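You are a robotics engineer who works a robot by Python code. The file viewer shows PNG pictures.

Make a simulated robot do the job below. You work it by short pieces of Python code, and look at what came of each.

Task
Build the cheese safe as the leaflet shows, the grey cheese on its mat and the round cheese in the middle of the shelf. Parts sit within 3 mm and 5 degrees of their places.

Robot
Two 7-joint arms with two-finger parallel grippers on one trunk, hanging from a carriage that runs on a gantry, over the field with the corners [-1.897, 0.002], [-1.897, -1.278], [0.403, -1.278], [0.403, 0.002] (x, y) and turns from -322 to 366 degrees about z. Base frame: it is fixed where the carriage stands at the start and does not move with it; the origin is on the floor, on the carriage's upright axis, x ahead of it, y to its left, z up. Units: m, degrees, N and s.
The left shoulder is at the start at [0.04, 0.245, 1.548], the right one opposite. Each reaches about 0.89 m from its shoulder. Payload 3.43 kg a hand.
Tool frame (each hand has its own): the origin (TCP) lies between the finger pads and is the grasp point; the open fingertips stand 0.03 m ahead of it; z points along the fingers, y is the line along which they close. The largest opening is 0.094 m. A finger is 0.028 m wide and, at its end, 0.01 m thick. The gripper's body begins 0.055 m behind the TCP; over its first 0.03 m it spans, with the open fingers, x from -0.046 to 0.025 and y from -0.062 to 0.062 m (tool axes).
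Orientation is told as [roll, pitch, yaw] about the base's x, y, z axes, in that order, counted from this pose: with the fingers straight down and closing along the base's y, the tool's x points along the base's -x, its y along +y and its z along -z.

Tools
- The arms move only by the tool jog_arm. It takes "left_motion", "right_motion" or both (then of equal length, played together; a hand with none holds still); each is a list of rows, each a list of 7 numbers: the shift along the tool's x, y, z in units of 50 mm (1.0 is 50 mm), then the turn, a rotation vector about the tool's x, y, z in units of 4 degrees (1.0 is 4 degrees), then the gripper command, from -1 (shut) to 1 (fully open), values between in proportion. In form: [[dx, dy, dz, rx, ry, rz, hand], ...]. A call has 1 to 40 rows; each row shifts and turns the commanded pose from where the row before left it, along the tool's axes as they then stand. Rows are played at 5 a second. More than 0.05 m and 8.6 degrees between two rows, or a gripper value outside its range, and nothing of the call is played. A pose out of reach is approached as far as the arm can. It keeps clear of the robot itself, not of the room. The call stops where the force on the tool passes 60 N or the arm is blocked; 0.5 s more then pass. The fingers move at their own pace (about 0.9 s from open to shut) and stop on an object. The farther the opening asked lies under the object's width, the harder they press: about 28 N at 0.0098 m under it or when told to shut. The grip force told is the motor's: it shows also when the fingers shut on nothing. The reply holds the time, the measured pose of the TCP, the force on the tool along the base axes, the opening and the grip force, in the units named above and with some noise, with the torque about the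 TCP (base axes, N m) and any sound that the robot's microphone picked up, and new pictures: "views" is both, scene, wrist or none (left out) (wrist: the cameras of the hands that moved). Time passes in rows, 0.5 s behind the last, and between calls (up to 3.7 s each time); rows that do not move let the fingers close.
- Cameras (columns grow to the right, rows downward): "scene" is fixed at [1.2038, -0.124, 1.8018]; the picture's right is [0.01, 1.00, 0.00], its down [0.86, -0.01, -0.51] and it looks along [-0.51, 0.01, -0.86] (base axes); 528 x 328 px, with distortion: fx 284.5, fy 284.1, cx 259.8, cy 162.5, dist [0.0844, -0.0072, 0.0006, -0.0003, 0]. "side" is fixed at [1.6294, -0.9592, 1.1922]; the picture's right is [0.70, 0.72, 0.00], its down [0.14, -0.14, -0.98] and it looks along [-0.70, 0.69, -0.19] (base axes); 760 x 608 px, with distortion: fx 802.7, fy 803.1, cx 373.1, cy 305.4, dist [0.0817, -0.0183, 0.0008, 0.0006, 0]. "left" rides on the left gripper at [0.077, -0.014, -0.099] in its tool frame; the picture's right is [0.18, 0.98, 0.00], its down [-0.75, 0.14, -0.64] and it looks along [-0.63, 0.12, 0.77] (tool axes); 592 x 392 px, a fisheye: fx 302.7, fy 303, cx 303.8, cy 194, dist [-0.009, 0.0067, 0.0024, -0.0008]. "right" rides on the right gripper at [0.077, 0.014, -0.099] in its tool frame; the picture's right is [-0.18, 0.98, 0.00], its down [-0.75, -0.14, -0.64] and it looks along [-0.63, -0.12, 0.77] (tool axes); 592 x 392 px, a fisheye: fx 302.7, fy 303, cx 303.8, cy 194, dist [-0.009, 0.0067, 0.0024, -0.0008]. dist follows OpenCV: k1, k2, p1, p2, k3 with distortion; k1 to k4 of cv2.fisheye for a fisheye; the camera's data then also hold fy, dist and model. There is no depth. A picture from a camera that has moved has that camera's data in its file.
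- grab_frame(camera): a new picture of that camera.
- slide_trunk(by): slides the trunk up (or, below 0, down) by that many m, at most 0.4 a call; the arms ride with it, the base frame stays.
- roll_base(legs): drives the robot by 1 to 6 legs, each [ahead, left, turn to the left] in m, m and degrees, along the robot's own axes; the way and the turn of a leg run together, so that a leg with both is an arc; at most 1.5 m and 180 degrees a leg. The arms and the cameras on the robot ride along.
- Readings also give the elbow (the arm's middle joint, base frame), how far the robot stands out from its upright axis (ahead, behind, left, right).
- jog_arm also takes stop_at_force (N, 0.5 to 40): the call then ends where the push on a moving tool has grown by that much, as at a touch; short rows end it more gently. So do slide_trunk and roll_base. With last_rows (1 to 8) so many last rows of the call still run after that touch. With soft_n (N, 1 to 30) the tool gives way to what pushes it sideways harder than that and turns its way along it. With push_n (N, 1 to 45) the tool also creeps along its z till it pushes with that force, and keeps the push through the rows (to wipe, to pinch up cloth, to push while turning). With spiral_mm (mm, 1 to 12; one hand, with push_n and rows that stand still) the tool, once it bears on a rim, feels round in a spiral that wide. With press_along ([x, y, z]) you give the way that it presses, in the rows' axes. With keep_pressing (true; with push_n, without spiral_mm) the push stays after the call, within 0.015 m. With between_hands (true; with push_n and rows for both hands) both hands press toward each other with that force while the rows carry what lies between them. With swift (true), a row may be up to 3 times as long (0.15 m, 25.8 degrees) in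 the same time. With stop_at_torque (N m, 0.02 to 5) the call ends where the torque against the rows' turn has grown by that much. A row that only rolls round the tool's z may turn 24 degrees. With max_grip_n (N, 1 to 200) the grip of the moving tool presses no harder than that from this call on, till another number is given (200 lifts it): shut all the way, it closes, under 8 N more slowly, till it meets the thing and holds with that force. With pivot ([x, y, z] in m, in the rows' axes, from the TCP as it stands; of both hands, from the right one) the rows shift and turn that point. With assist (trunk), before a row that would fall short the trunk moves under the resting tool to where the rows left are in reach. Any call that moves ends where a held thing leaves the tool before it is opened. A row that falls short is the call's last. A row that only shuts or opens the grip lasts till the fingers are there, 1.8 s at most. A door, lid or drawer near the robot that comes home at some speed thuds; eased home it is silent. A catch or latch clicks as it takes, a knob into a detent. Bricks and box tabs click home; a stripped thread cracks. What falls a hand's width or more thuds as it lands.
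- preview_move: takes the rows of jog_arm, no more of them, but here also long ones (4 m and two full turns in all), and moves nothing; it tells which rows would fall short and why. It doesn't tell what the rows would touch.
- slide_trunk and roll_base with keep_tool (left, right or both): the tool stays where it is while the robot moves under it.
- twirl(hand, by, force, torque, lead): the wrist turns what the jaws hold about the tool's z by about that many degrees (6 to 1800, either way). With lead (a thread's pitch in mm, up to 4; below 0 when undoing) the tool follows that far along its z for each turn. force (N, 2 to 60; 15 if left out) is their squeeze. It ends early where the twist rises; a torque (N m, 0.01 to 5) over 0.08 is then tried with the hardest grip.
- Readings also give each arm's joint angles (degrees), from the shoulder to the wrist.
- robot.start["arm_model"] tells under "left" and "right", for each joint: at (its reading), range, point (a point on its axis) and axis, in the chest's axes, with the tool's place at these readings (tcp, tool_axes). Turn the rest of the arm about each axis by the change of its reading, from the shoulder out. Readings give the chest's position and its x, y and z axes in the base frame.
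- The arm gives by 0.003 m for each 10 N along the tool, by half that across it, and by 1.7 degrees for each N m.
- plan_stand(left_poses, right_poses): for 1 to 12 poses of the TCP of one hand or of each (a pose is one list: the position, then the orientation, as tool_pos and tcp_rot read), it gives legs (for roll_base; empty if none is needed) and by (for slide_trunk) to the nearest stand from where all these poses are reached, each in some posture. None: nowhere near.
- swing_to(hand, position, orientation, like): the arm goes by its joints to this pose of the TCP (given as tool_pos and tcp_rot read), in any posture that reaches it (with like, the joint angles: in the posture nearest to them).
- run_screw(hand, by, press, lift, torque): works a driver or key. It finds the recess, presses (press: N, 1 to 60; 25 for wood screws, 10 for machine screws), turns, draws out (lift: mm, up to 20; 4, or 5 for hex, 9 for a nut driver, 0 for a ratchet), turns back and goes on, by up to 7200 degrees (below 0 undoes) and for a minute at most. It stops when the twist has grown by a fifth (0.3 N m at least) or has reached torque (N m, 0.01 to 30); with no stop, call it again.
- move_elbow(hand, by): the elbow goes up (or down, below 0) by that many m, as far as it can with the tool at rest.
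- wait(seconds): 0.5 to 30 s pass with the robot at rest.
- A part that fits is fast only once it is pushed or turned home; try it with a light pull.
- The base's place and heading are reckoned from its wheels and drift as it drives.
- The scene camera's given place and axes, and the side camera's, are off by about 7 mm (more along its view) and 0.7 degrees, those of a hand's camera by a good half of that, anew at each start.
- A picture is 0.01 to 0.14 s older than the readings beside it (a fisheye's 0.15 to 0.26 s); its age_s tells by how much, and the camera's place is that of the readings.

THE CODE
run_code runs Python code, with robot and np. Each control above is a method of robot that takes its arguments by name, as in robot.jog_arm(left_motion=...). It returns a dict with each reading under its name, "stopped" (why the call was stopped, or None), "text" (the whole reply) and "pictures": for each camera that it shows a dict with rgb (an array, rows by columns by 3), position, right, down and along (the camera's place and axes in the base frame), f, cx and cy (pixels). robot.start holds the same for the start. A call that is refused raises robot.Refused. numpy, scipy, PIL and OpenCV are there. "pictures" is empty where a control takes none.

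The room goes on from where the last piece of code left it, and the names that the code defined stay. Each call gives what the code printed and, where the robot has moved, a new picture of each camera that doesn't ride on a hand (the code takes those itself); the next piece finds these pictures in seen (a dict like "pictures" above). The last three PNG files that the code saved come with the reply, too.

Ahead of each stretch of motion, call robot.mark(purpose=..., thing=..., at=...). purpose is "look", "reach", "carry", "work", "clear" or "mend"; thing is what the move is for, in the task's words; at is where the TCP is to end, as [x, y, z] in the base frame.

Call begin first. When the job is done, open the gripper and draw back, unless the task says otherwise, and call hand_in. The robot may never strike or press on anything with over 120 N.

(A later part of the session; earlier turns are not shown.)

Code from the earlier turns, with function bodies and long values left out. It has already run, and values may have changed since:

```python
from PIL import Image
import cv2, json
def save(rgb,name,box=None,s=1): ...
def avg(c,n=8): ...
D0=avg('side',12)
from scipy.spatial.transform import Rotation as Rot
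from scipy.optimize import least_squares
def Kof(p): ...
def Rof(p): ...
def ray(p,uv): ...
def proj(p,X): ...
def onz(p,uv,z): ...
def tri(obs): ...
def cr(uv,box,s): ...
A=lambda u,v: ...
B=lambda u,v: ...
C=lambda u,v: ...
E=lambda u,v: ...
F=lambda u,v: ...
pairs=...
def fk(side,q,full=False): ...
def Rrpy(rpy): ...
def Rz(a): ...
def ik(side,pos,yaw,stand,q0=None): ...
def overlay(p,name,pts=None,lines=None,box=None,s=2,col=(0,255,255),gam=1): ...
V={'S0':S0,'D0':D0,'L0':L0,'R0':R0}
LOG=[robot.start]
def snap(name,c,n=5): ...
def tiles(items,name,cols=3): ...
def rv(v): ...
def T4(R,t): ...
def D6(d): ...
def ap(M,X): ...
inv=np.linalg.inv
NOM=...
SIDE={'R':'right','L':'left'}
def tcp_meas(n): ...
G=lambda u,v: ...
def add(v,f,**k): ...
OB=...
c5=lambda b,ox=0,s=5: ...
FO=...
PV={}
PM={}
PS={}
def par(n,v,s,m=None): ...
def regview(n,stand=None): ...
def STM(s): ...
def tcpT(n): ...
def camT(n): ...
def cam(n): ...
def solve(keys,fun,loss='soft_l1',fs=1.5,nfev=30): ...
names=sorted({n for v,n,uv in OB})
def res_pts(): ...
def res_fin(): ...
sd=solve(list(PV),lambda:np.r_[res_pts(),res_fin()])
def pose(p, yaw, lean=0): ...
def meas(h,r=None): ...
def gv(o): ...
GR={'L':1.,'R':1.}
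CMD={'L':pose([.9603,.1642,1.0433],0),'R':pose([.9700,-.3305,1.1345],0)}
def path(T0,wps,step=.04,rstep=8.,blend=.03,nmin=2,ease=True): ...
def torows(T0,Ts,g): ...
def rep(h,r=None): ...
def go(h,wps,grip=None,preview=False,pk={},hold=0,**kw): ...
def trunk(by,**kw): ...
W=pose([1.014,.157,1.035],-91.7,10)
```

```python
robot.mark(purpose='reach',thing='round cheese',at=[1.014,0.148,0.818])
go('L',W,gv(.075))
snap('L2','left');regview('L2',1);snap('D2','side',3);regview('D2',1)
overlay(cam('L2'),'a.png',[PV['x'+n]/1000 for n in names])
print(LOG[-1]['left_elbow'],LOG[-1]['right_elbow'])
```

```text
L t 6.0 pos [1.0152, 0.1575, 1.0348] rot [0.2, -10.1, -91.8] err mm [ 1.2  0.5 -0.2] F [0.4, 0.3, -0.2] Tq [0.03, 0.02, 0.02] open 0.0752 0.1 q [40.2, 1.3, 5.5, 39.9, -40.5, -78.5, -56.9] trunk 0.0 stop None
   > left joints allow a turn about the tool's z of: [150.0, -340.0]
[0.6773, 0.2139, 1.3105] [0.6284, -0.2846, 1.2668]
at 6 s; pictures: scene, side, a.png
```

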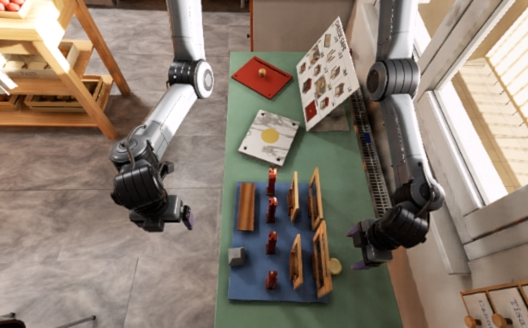

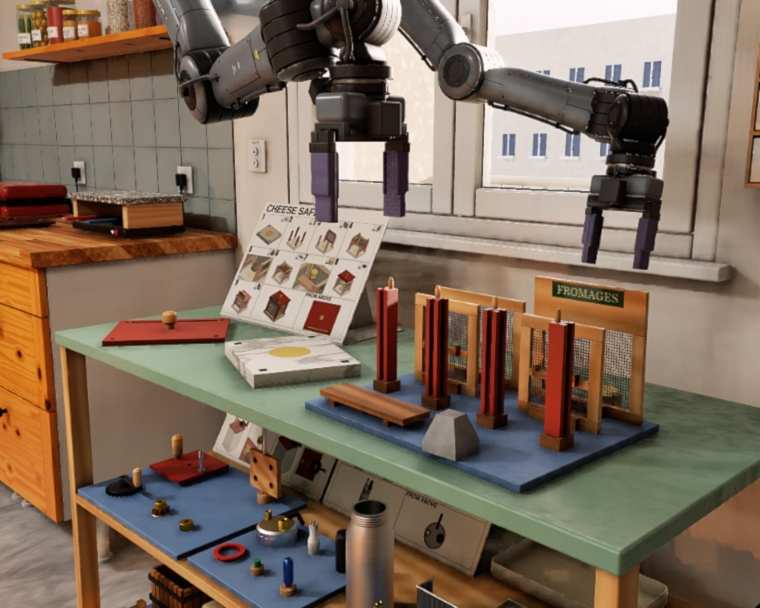

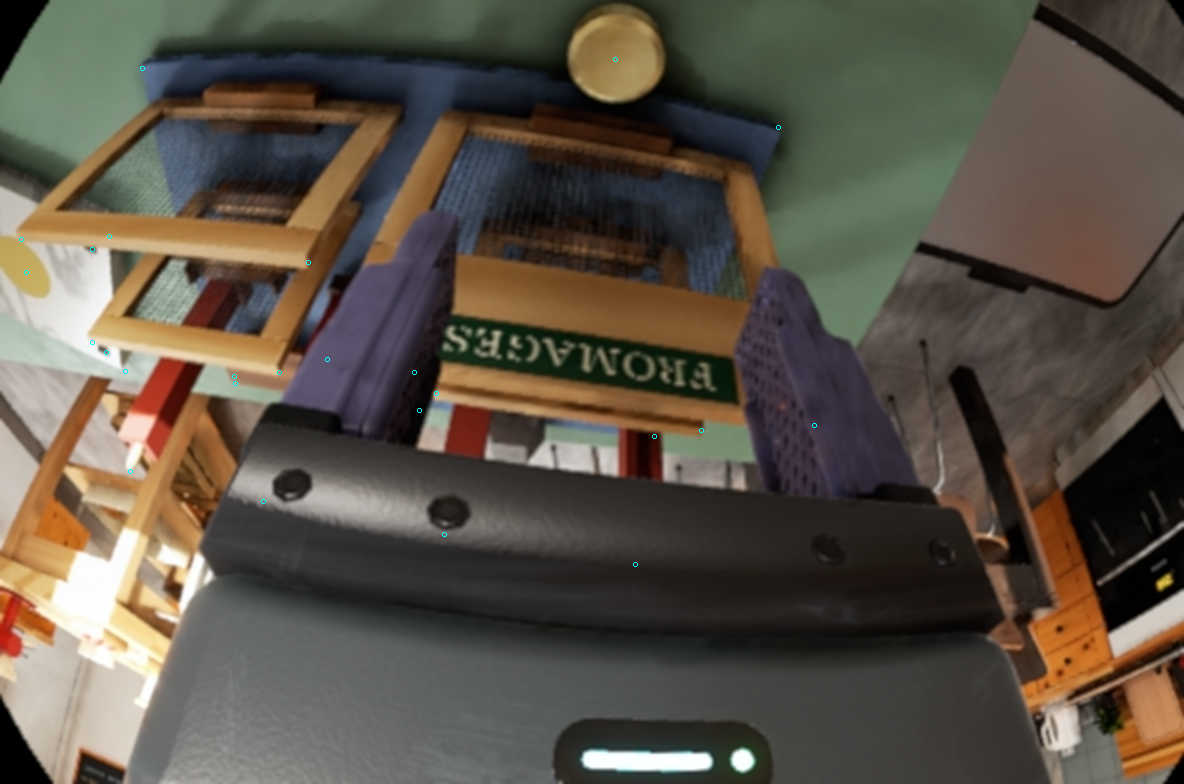

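```python
trunk(-0.16)
snap('L3','left');regview('L3',1);snap('R3','right');regview('R3',1);snap('D3','side',3);regview('D3',1)
overlay(cam('L3'),'a.png',[PV['x'+n]/1000 for n in names]);overlay(cam('R3'),'b.png',[PV['x'+n]/1000 for n in names])
```

```text
L t 8.5 pos [1.0157, 0.1564, 0.8769] rot [0.2, -10.0, -91.7] err mm [ 1.7 -0.6  1.9] F [0.2, 0.2, 0.2] Tq [0.0, 0.02, 0.0] open 0.0752 0.0 q [39.9, 1.1, 5.8, 40.5, -40.3, -78.9, -57.1] trunk 0.16 stop None
R t 8.5 pos [0.9703, -0.3305, 0.9747] rot [-0.1, -0.1, 0.0] err mm [0.3 0.  0.2] F [0.1, -0.1, -0.6] Tq [0.02, 0.0, -0.01] open 0.0941 0.0 q [29.3, -2.6, 18.0, 76.1, -39.4, -107.2, 23.4] trunk 0.16 stop None
at 8 s; pictures: scene, side, a.png, b.png
```

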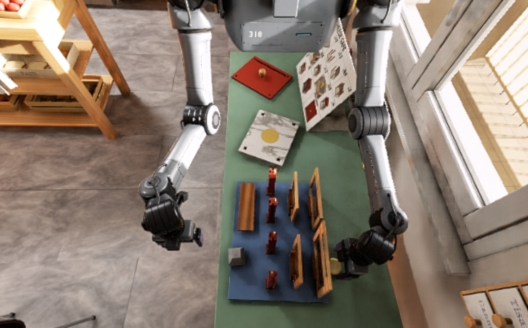

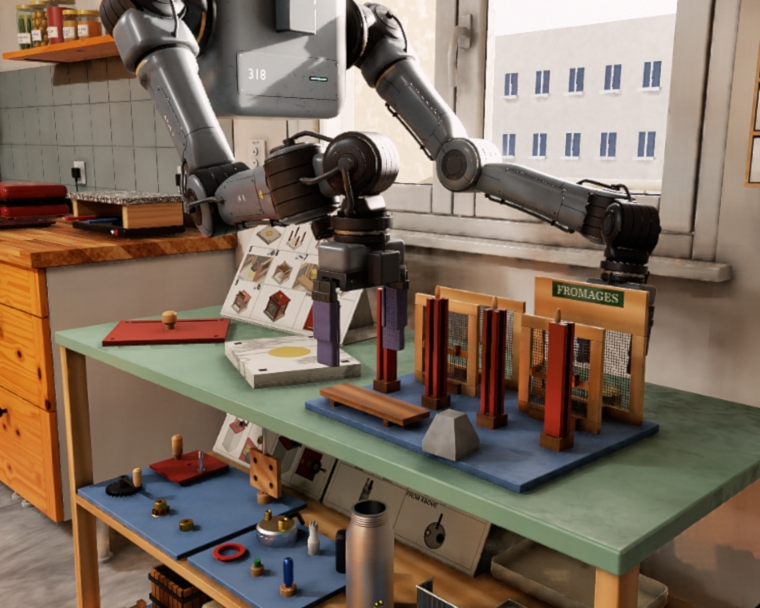

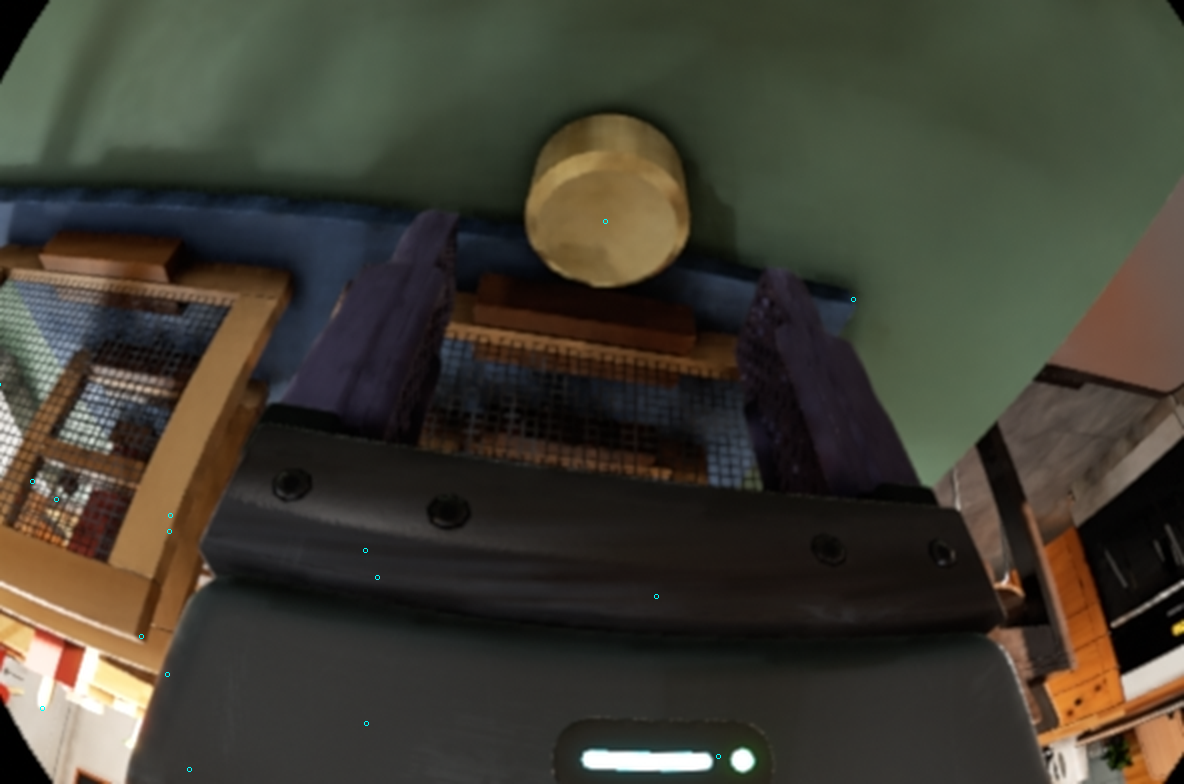

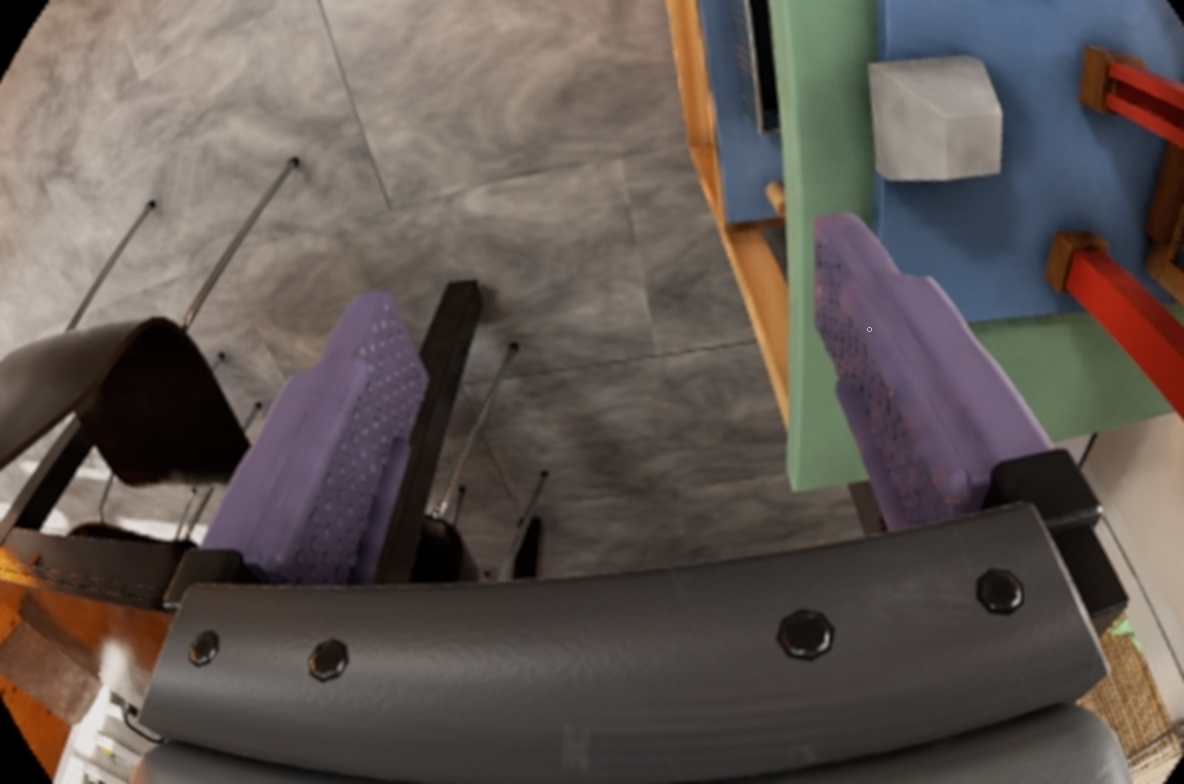

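```python
add('L2',G,tMP=(141,65),tPP=(780,127),rc=(616,57),bkP=(310,265),sAP=(280,372),p1=(128,470),mat=(22,266),sBM=(702,432))
add('L3',G,rc=(607,226),tPP=(856,302))
add('R3',G,tabPM=(791,490));add('R1',G,tabPM=(756,360));par('xtabPM',[1270,-240,780],100);OB.append(('D0','tabPM',(620,557)))
sd=solve(list(PV),lambda:np.r_[res_pts(),res_fin()])
for k in ['camL','camR','st1','xrc','xtabPM','xtPP','xdrM','xdrP']: print(k,PV[k].round(1),sd[k].round(1))
def circ(c,r,n=36): a=np.linspace(0,2*np.pi,n,endpoint=False);return np.array(c)+r*np.c_[np.cos(a),np.sin(a),0*a]
c=PV['xrc']/1000
pts=np.r_[circ(c,.021),circ(c-[0,0,.004],.024),circ([c[0],c[1],.783],.024)]
tiles([(cam('L3'),(250,45,360,155),6,dict(pts=pts)),(cam('L1'),(250,62,305,117),12,dict(pts=pts))],'a.png',2)
```

```text
camL [-0.2  3.2 -0.8  1.9  3.5  4.2] [0.4 0.6 0.8 2.7 2.4 1.8]
camR [ 0.4 -3.9 15.5 -4.   2.2 -0.9] [0.4 0.5 0.8 2.8 2.4 1.7]
st1 [-0.2 -0.9  0.2] [1.3 1.3 2.3]
xrc [1015.   144.6  811.3] [1.5 1.4 1.5]
xtabPM [1259.6 -243.2  775.2] [2.2 1.9 1.3]
xtPP [1119.   114.9  789.9] [1.7 1.6 1.1]
xdrM [921.8  85.2 986. ] [1.4 1.3 1.1]
xdrP [1107.1   80.1  986.8] [1.9 2.3 1.3]
at 8 s; pictures: a.png
```

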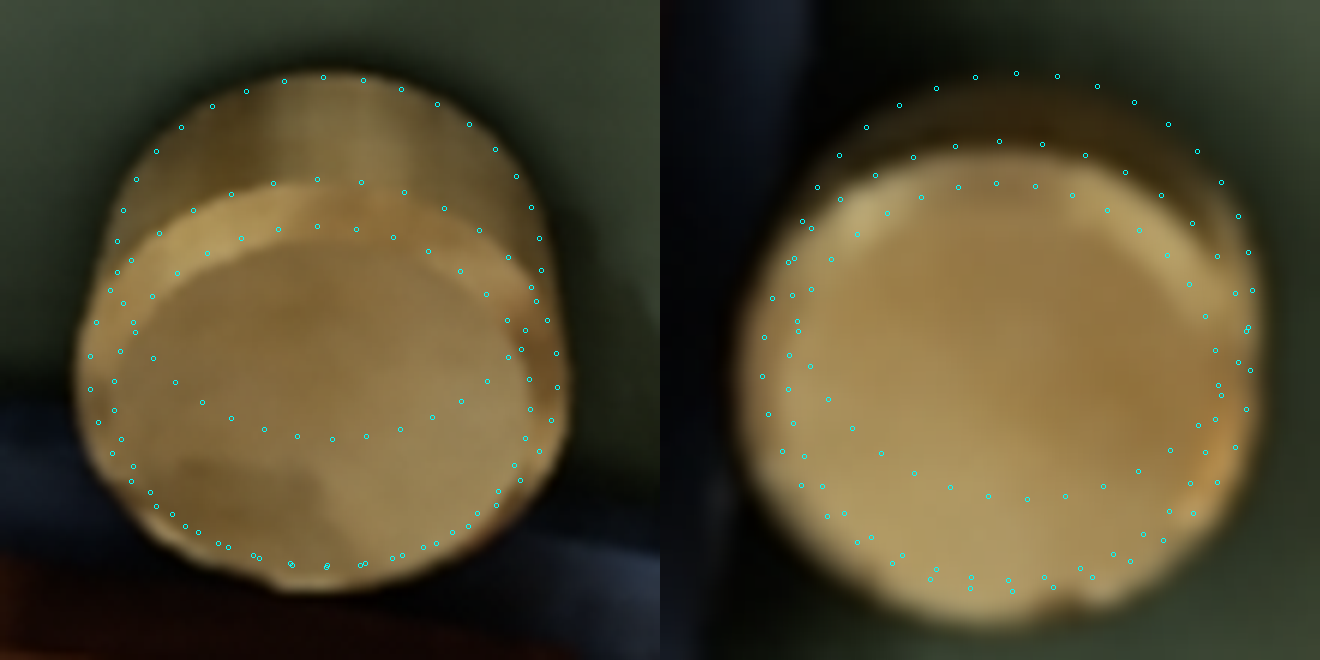

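```python
go('L',pose([1.0147,.1485,.8165],-91.7,10),pk=dict(step=.02))
if LOG[-1]['stopped'] is None and np.linalg.norm(LOG[-1]['left_ft_force'])<4:
    go('L',CMD['L'],-1,pk=dict(nmin=1),max_grip_n=14)
snap('L4','left');regview('L4',1)
overlay(cam('L4'),'a.png',[PV['x'+n]/1000 for n in names])
```

```text
L t 9.8 pos [1.0144, 0.1479, 0.8157] rot [0.2, -10.1, -91.8] err mm [-0.3 -0.6 -0.8] F [0.8, 0.3, -0.6] Tq [-0.01, -0.01, -0.01] open 0.0752 0.0 q [47.3, 0.9, -0.5, 18.0, -25.3, -63.3, -69.2] trunk 0.16 stop None
   > left joints allow a turn about the tool's z of: [100.0, -300.0]
L t 12.1 pos [1.015, 0.1478, 0.8157] rot [0.2, -10.0, -91.8] err mm [ 0.3 -0.7 -0.8] F [0.1, -0.2, 0.6] Tq [-0.01, -0.03, 0.04] open 0.049 13.7 q [46.7, 1.0, -0.7, 19.1, -26.1, -63.6, -68.3] trunk 0.16 stop None
   > left_mean force: [-0.09, -0.22, 0.06]
   > right_mean force: [-0.03, -0.11, 0.01]
   > left joints allow a turn about the tool's z of: [100.0, -300.0]
at 12 s; pictures: scene, side, a.png
```

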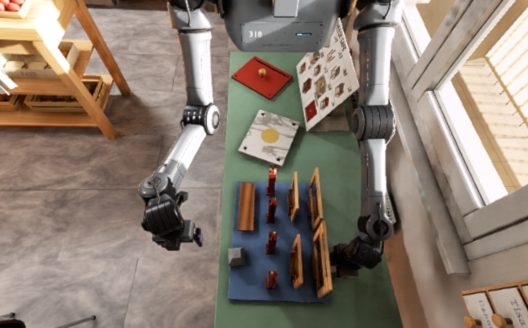

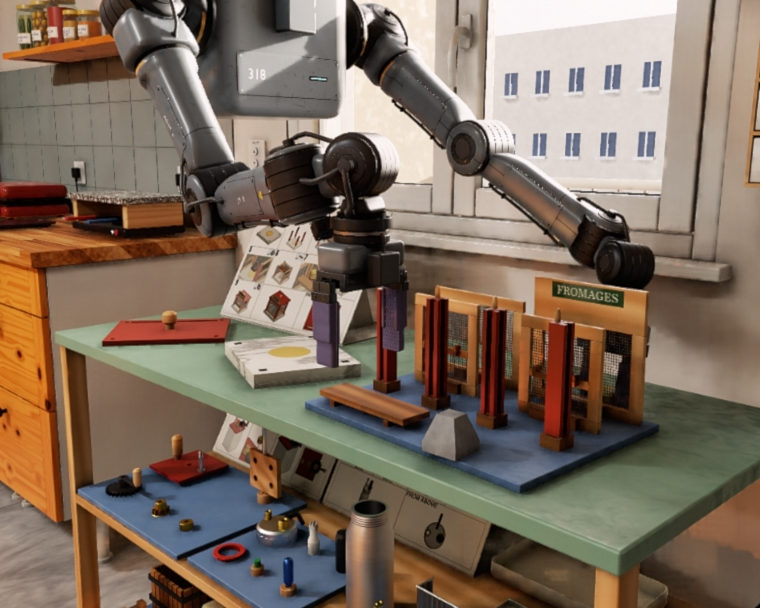

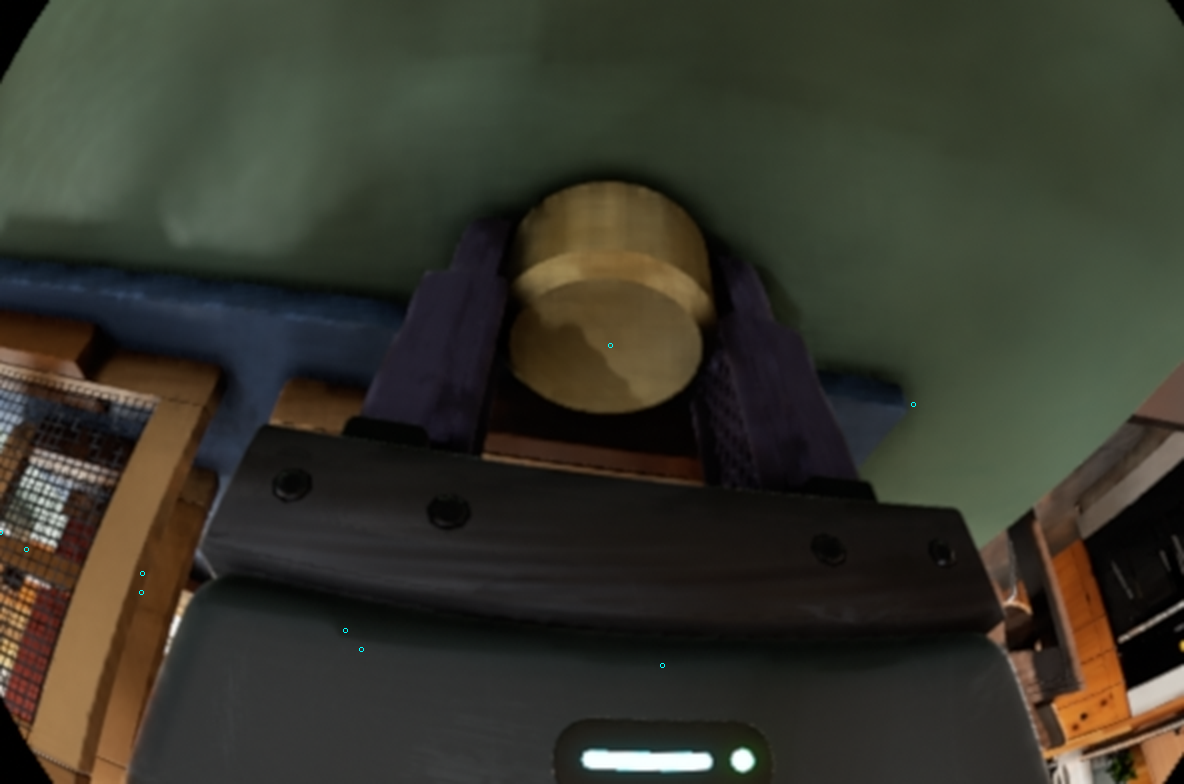

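```python
robot.mark(purpose='carry',thing='round cheese',at=[0.95,0.2,1.07])
trunk(0.10)
go('L',[pose([1.005,.165,.98],-91.7,10),pose([.95,.2,1.07],-91.7,10)])
snap('L5','left');regview('L5',1);snap('R5','right');regview('R5',1);snap('D5','side',3);regview('D5',1)
overlay(cam('L5'),'a.png',[PV['x'+n]/1000 for n in names])
print(LOG[-1]['left_elbow'],LOG[-1]['right_elbow'],LOG[-1]['stands out'])
print(robot.plan_stand(right_poses=[[.1,-.9,1.0,0,0,-170]])['text'])
```

```text
L t 13.1 pos [1.0151, 0.1473, 0.8315] rot [0.2, -10.0, -91.8] err mm [  0.4  -1.2 -85. ] F [0.8, 0.3, 0.0] Tq [0.02, 0.0, 0.01] open 0.049 14.0 q [47.0, 0.9, -0.5, 18.4, -25.3, -63.5, -69.2] trunk 0.146 stop the arm was blocked (arm near the robot's body); the commanded pose is now the measured one
   > stops so far: 1
R t 13.1 pos [0.9706, -0.3304, 0.9902] rot [0.0, -0.1, 0.0] err mm [  0.6   0.1 -84.3] F [0.3, 1.2, 0.8] Tq [0.03, 0.01, 0.01] open 0.0941 0.1 q [29.2, -2.5, 17.9, 76.2, -38.8, -107.2, 23.0] trunk 0.146 stop the arm was blocked (arm near the robot's body); the commanded pose is now the measured one
   > stops so far: 1
L t 15.1 pos [0.9497, 0.2007, 0.9851] rot [0.1, -10.0, -91.7] err mm [ -0.3   0.7 -84.9] F [-0.7, 0.4, 0.3] Tq [0.02, 0.03, 0.01] open 0.049 13.6 q [32.3, -14.1, 36.3, 75.8, -61.3, -112.9, -57.2] trunk 0.146 stop None
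   > left joints allow a turn about the tool's z of: [120.0, -30.0]
   > stops so far: 1
[0.639, 0.1408, 1.1332] [0.6288, -0.2842, 1.1227] [0.622, 0.094, 0.373, 0.372]
legs: [[-0.15, -0.15, 0.0]]
by: 0.0
at 15 s; pictures: scene, side, a.png
```

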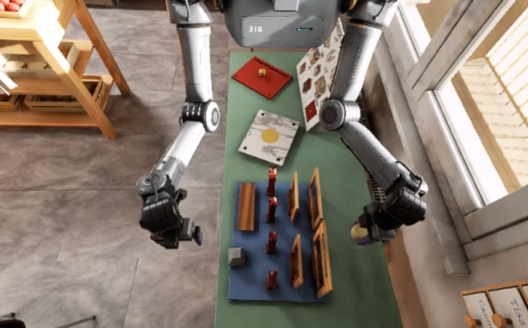

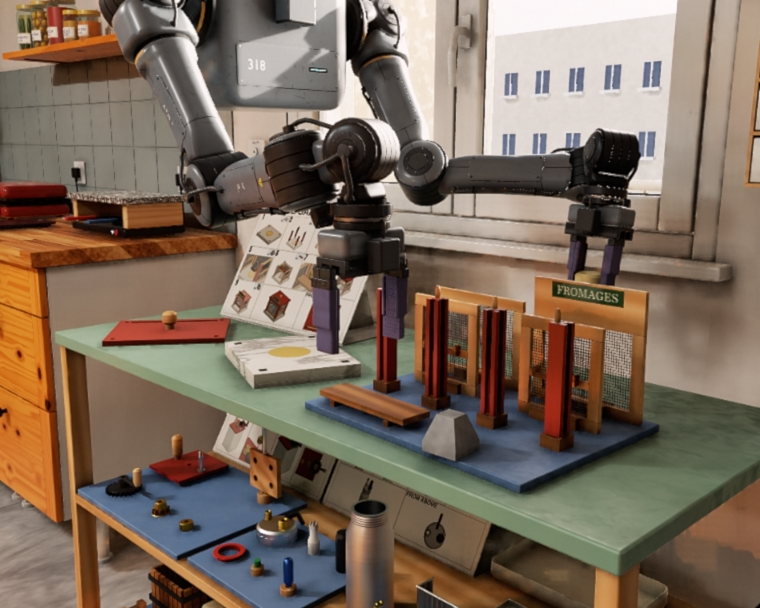

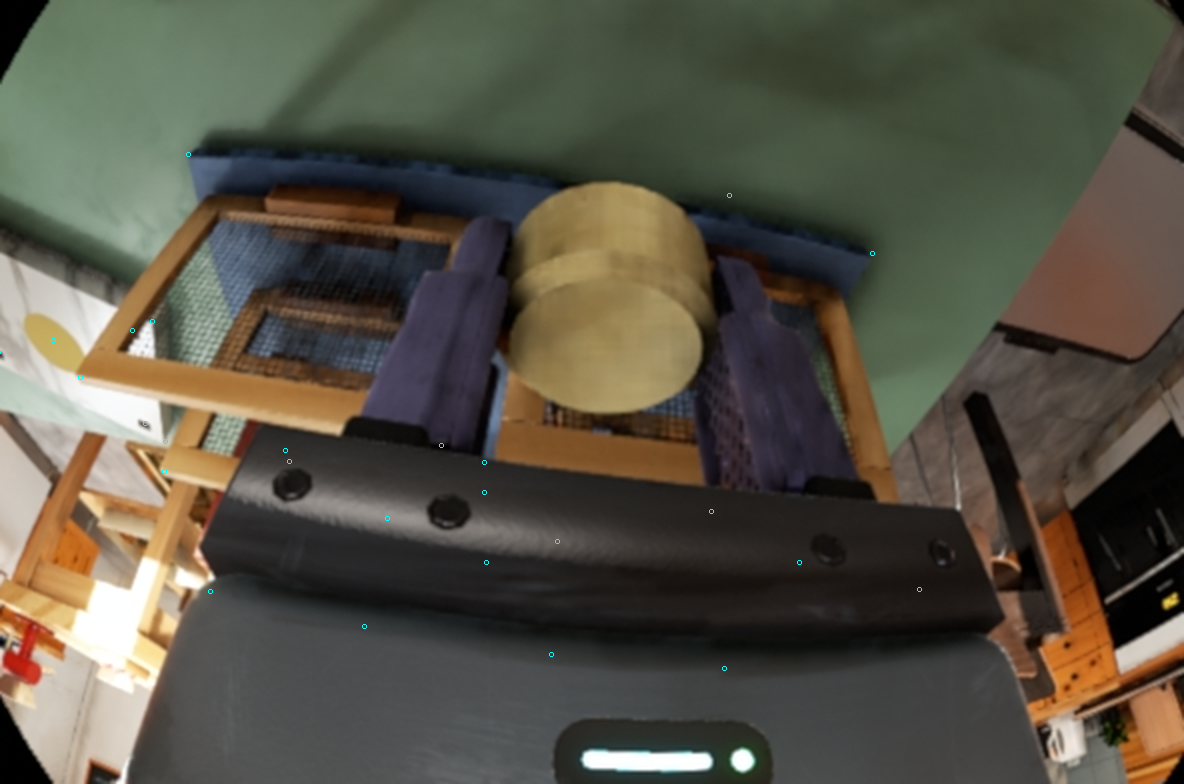

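```python
CMD['L']=pose([.95,.2003,.985],-91.7,10);CMD['R']=pose([.9703,-.3304,.9895],0)
class Stop(Exception): pass
def after(r,ok):
    if r['stopped']:
        for h in 'LR': CMD[h]=meas(h,r)
    r['cmd']={k:v.copy() for k,v in CMD.items()}
    if r['stopped'] and not ok: raise Stop(r['stopped'])
def go(h,wps,grip=None,preview=False,pk={},hold=0,ok=False,**kw):
    if isinstance(wps,np.ndarray): wps=[wps]
    Ts=path(CMD[h],wps,**pk);Ts+= [Ts[-1]]*hold;g=GR[h] if grip is None else grip
    rows=torows(CMD[h],Ts,g)
    if preview:
        r=robot.preview_move(**{SIDE[h]+'_motion':rows});print(len(rows),r['text']);return r
    r=robot.jog_arm(**{SIDE[h]+'_motion':rows},**kw);LOG.append(r);CMD[h]=Ts[-1];GR[h]=g;rep(h);after(r,ok);return r
def trunk(by,ok=False,**kw):
    r=robot.slide_trunk(by=by,**kw);LOG.append(r)
    for h in 'LR':
        if kw.get('keep_tool') not in (SIDE[h],'both'): CMD[h]=CMD[h].copy();CMD[h][2,3]+=by
        rep(h)
    after(r,ok);return r
def sh(M,d): M=M.copy();M[:3,3]+=d;return M
for h in 'RL':
    for dz in [.003,.02,.05]: print(h,dz);go(h,sh(CMD[h],[0,0,dz]),preview=True)
go('R',pose([.88,-.376,.965],-92),preview=True)
```

```text
R 0.003
2 every row is in reach
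R 0.02
2 right hand would fall short: row 1, 2 (row 1: the arm would meet the robot's body; short by 0.009 m and 0.0 degrees; another posture of the arm reaches the last pose; with assist the robot looks for a place from which the rows are in reach)
R 0.05
2 right hand would fall short: row 1, 2 (row 1: the arm would meet the robot's body; short by 0.024 m and 0.0 degrees; another posture of the arm reaches the last pose; with assist the robot looks for a place from which the rows are in reach)
L 0.003
2 every row is in reach
L 0.02
2 every row is in reach
L 0.05
2 every row is in reach
14 every row is in reach
at 15 s; pictures: scene, side
```

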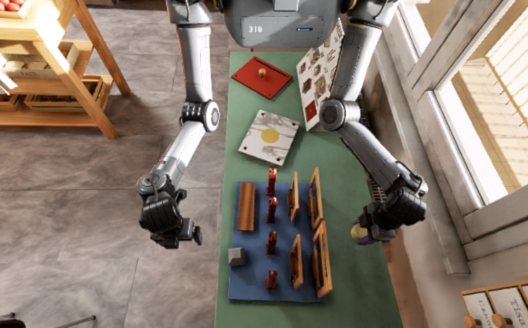

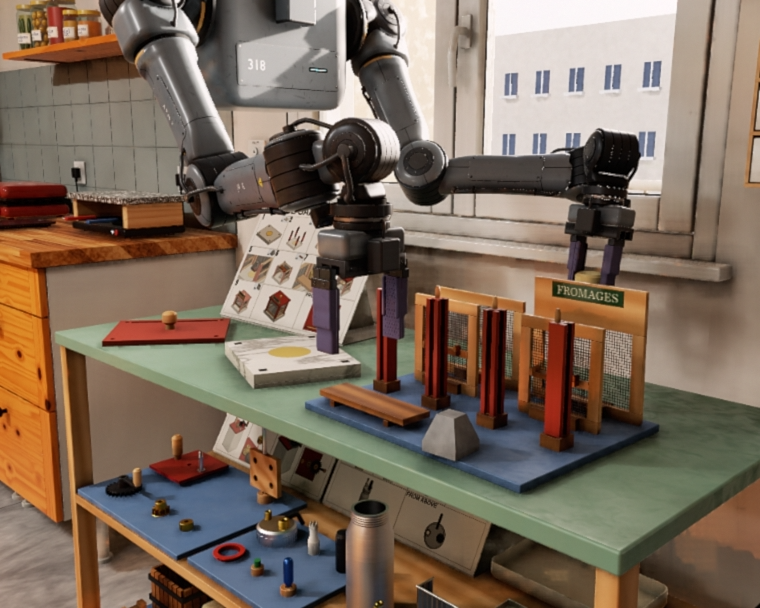

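```python
robot.mark(purpose='reach',thing='first post',at=[0.737,-0.055,0.95])
go('R',pose([.875,-.376,.965],-92),gv(.052))
trunk(0.086)
print(LOG[-1]['left_elbow'],LOG[-1]['right_elbow'])
snap('L6','left');regview('L6',1);snap('D6','side',3);regview('D6',1)
```

```text
R t 18.3 pos [0.8741, -0.3761, 0.9643] rot [0.2, 0.1, -92.3] err mm [-0.9 -0.1 -0.7] F [-0.1, 0.4, 0.2] Tq [0.01, -0.01, -0.02] open 0.0522 0.0 q [10.5, 0.8, 13.4, 97.3, -5.0, -107.5, 83.7] trunk 0.146 stop None
   > right joints allow a turn about the tool's z of: [130.0, -70.0]
   > stops so far: 1
L t 19.9 pos [0.9502, 0.2, 1.0703] rot [0.2, -10.0, -91.7] err mm [ 0.2 -0.3 -0.7] F [-0.5, -0.2, -0.8] Tq [0.0, 0.01, -0.02] open 0.049 13.7 q [32.2, -14.1, 36.1, 75.8, -61.1, -112.7, -57.3] trunk 0.06 stop None
   > stops so far: 1
R t 19.9 pos [0.875, -0.3784, 1.0506] rot [0.1, 0.0, -92.2] err mm [ 0.  -2.4 -0.4] F [-0.2, -0.1, 0.7] Tq [-0.03, 0.01, 0.04] open 0.0522 0.1 q [10.6, 0.8, 13.6, 97.1, -5.6, -107.5, 84.0] trunk 0.06 stop None
   > stops so far: 1
[0.6361, 0.1386, 1.2189] [0.5328, -0.3001, 1.1612]
at 20 s; pictures: scene, side
```

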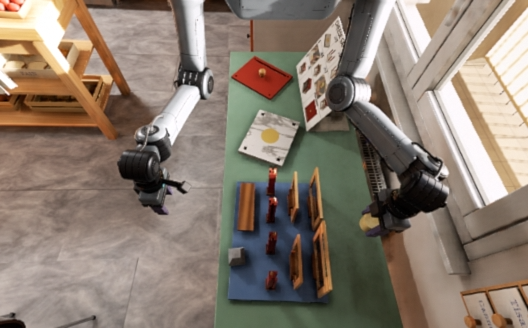

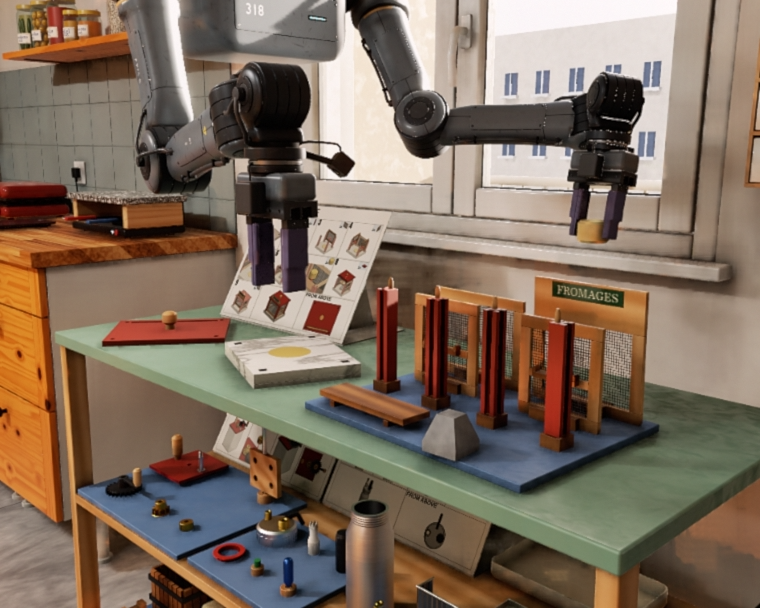

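```python
print('leaflet top',tri([(cam('S0'),B(865,42)),(cam('D0'),F(408,58))]))
snap('R6','right');regview('R6',1)
r=robot.roll_base(legs=[[0,-0.26,0],[-0.1712,-0.1712,90]]);LOG.append(r);print(r['text'])
for h in 'LR': CMD[h]=meas(h)
par('st2',np.zeros(3),[6,6,10])
for n,c in [('L7','left'),('R7','right'),('D7','side'),('S7','scene')]: snap(n,c);regview(n,2)
allp=lambda:[PV['x'+n]/1000 for n in names]
overlay(cam('L7'),'a.png',allp());overlay(cam('R7'),'b.png',allp());overlay(cam('R6'),'c.png',allp())
```

```text
leaflet top (array([0.0026, 0.254 , 1.0435]), array([0.0006, 0.0006]))
clock: 25.6
left_tool_pos: [0.1566, 0.0348, 1.0724]
left_tcp_rot: [0.1, -9.9, -1.8]
left_ft_force: [-0.1, -1.5, -0.1]
left_wrist_torque: [0.04, 0.03, 0.0]
left_opening: 0.049
left_grip_force: 13.8
left_joint angles: [32.3, -14.1, 36.1, 75.8, -61.0, -112.8, -57.3]
left_elbow: [0.2196, -0.2801, 1.2198]
right_tool_pos: [0.7338, -0.0396, 1.0499]
right_tcp_rot: [0.2, 0.0, -2.2]
right_ft_force: [0.6, -0.2, -0.5]
right_wrist_torque: [-0.01, -0.02, 0.01]
right_opening: 0.0522
right_grip_force: 0.0
right_joint angles: [10.6, 0.8, 13.6, 97.2, -5.6, -107.6, 84.0]
right_elbow: [0.6574, -0.3856, 1.159]
trunk travel left (down, up): [-0.721, 0.06]
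robot x, y, heading: [0.4023, -0.5187, 90.0]
stands out: [0.607, 0.094, 0.372, 0.382]
chest position: [0.3988, -0.5174, 1.4886]
chest axes: [[0.0003, 1.0, -0.0001], [-1.0, 0.0003, -0.0002], [-0.0002, 0.0001, 1.0]]
stops so far: 1
cut short: leg 2
at 26 s; pictures: scene, side, a.png, b.png, c.png
```

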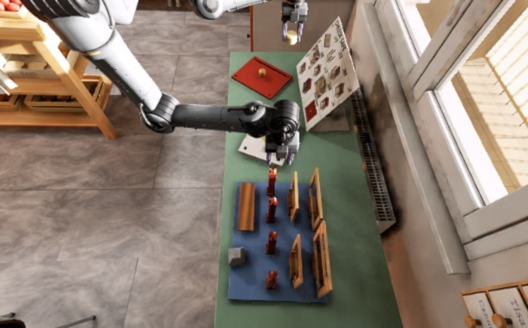

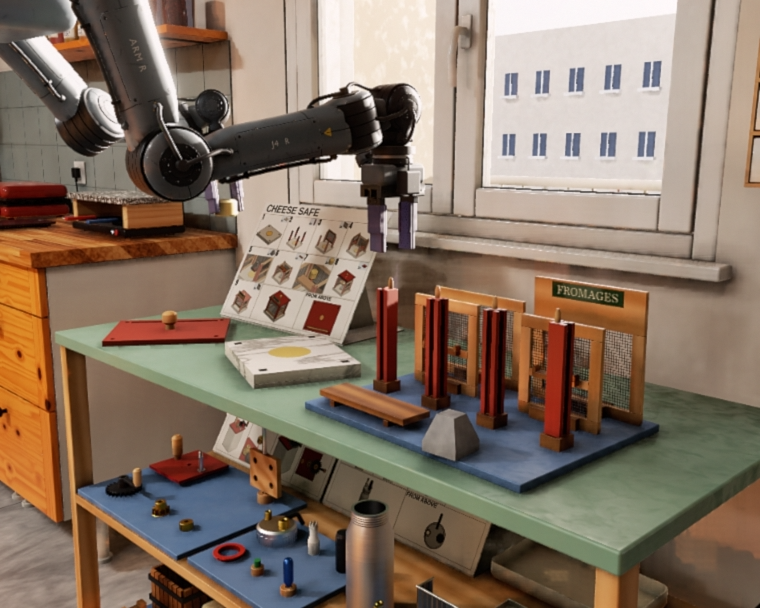

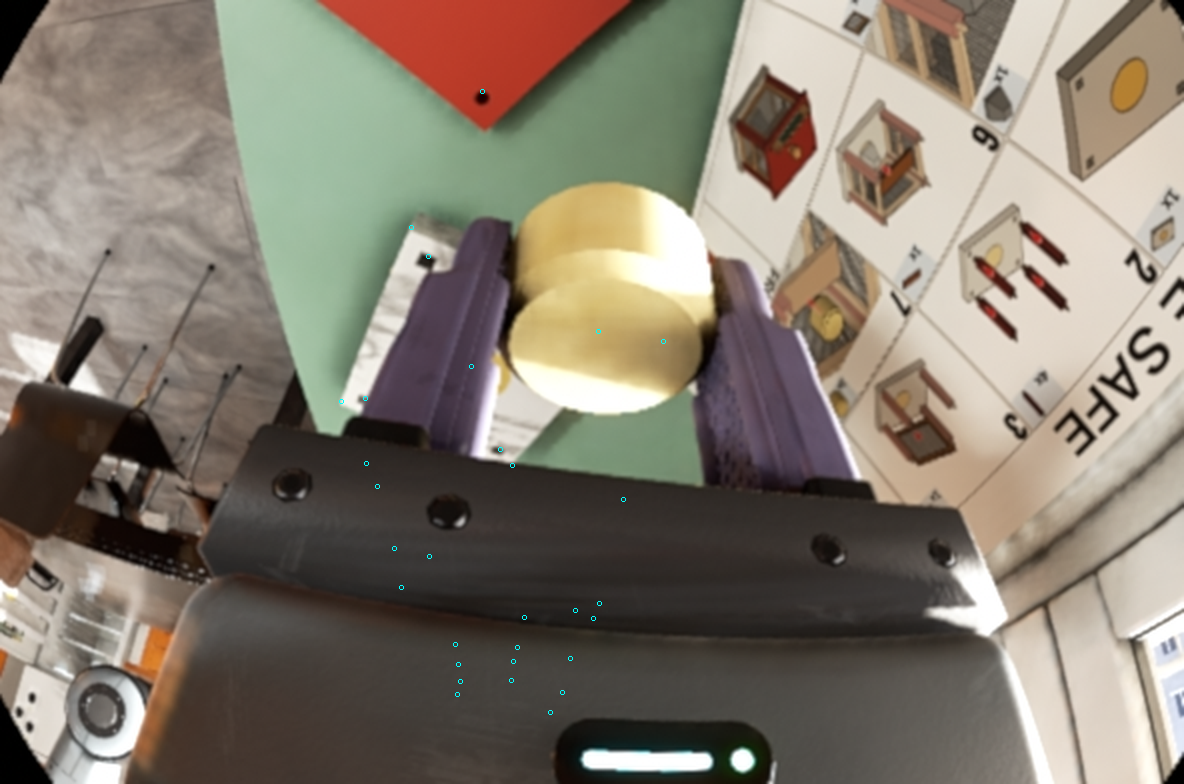

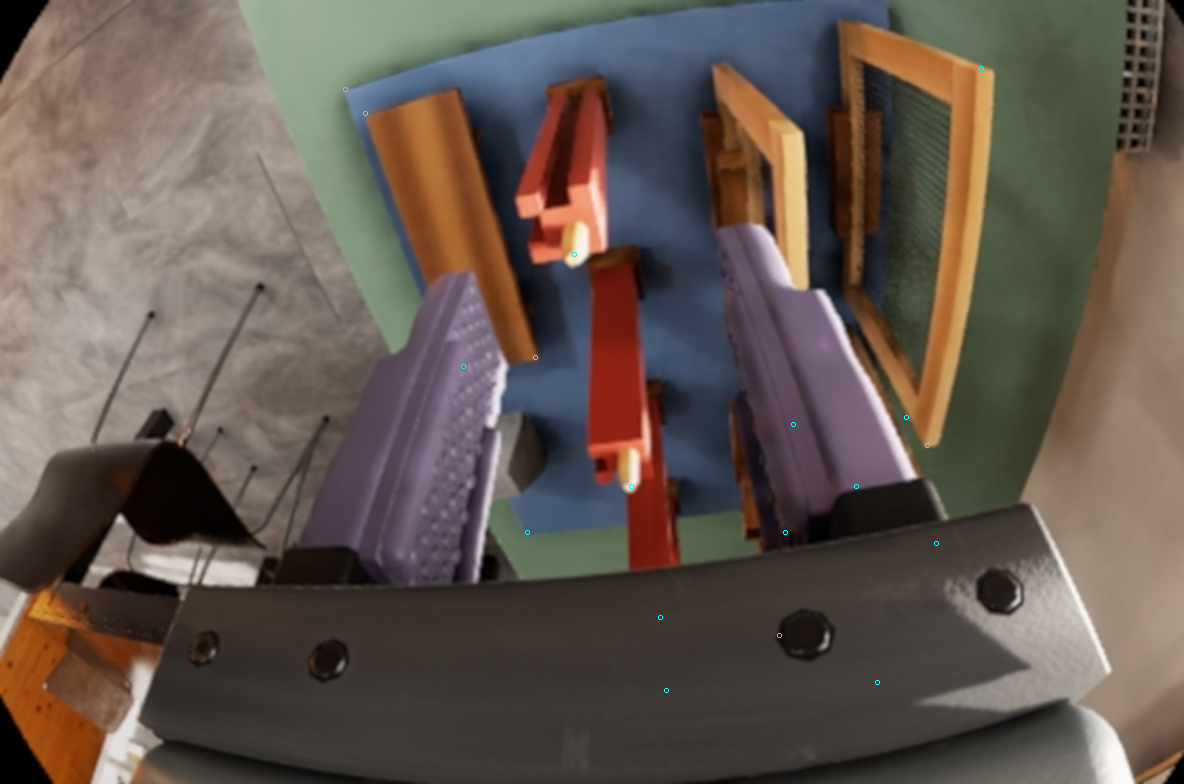

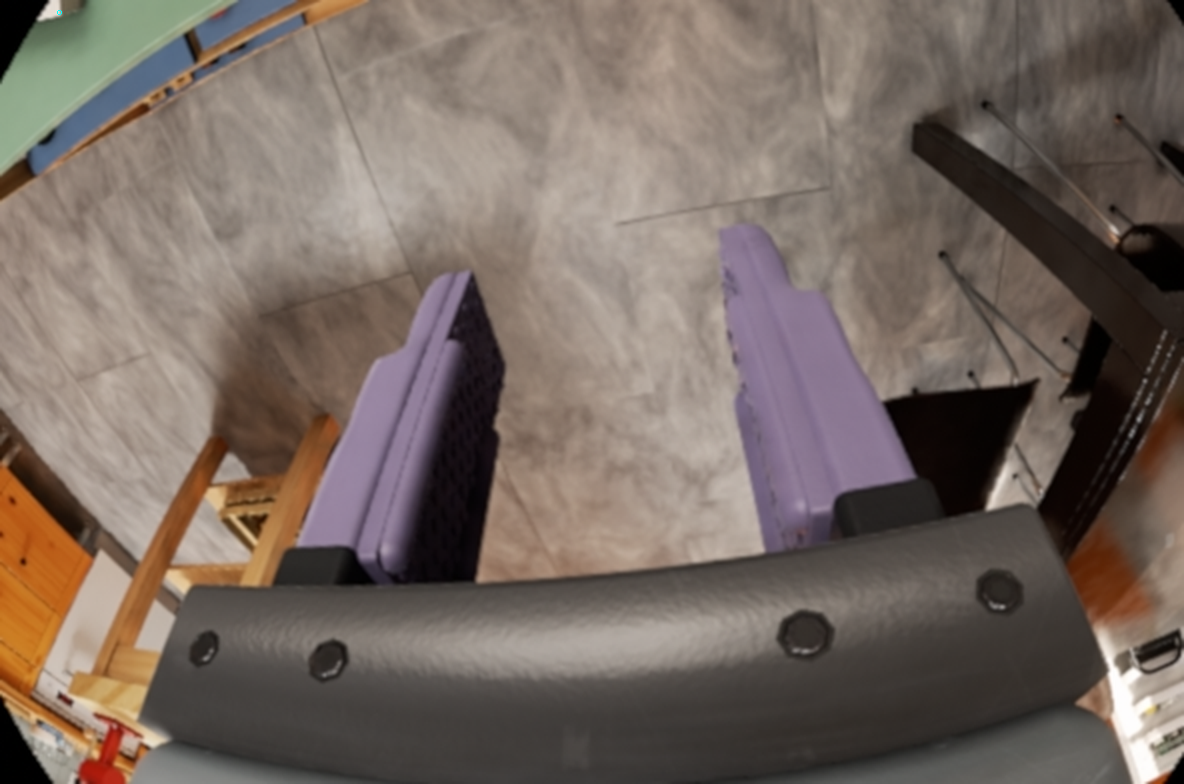

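```python
def rect(p,o,ex,ey,w,h):
    u,v=np.meshgrid(np.linspace(0,1,w),np.linspace(0,1,h));X=np.array(o)+u[...,None]*np.array(ex)+v[...,None]*np.array(ey)
    m=proj(p,X.reshape(-1,3)).reshape(h,w,2).astype(np.float32)
    return np.clip(cv2.remap(p['f32'],m[...,0],m[...,1],cv2.INTER_LANCZOS4),0,255).astype(np.uint8)
o=np.array([.0026,.254,1.0435]);l2=PV['xlf2']/1000;l3=PV['xlf3']/1000
save(rect(cam('L7'),o,l3-l2,l2-o,1500,1090),'a.png')
tiles([('R7',(245,25,345,145),8),('R7',(275,140,375,260),8)],'b.png',2)
save(D0['rgb'],'c.png',(400,270,660,460),6)
```

```text
at 26 s; pictures: a.png, b.png, c.png
```

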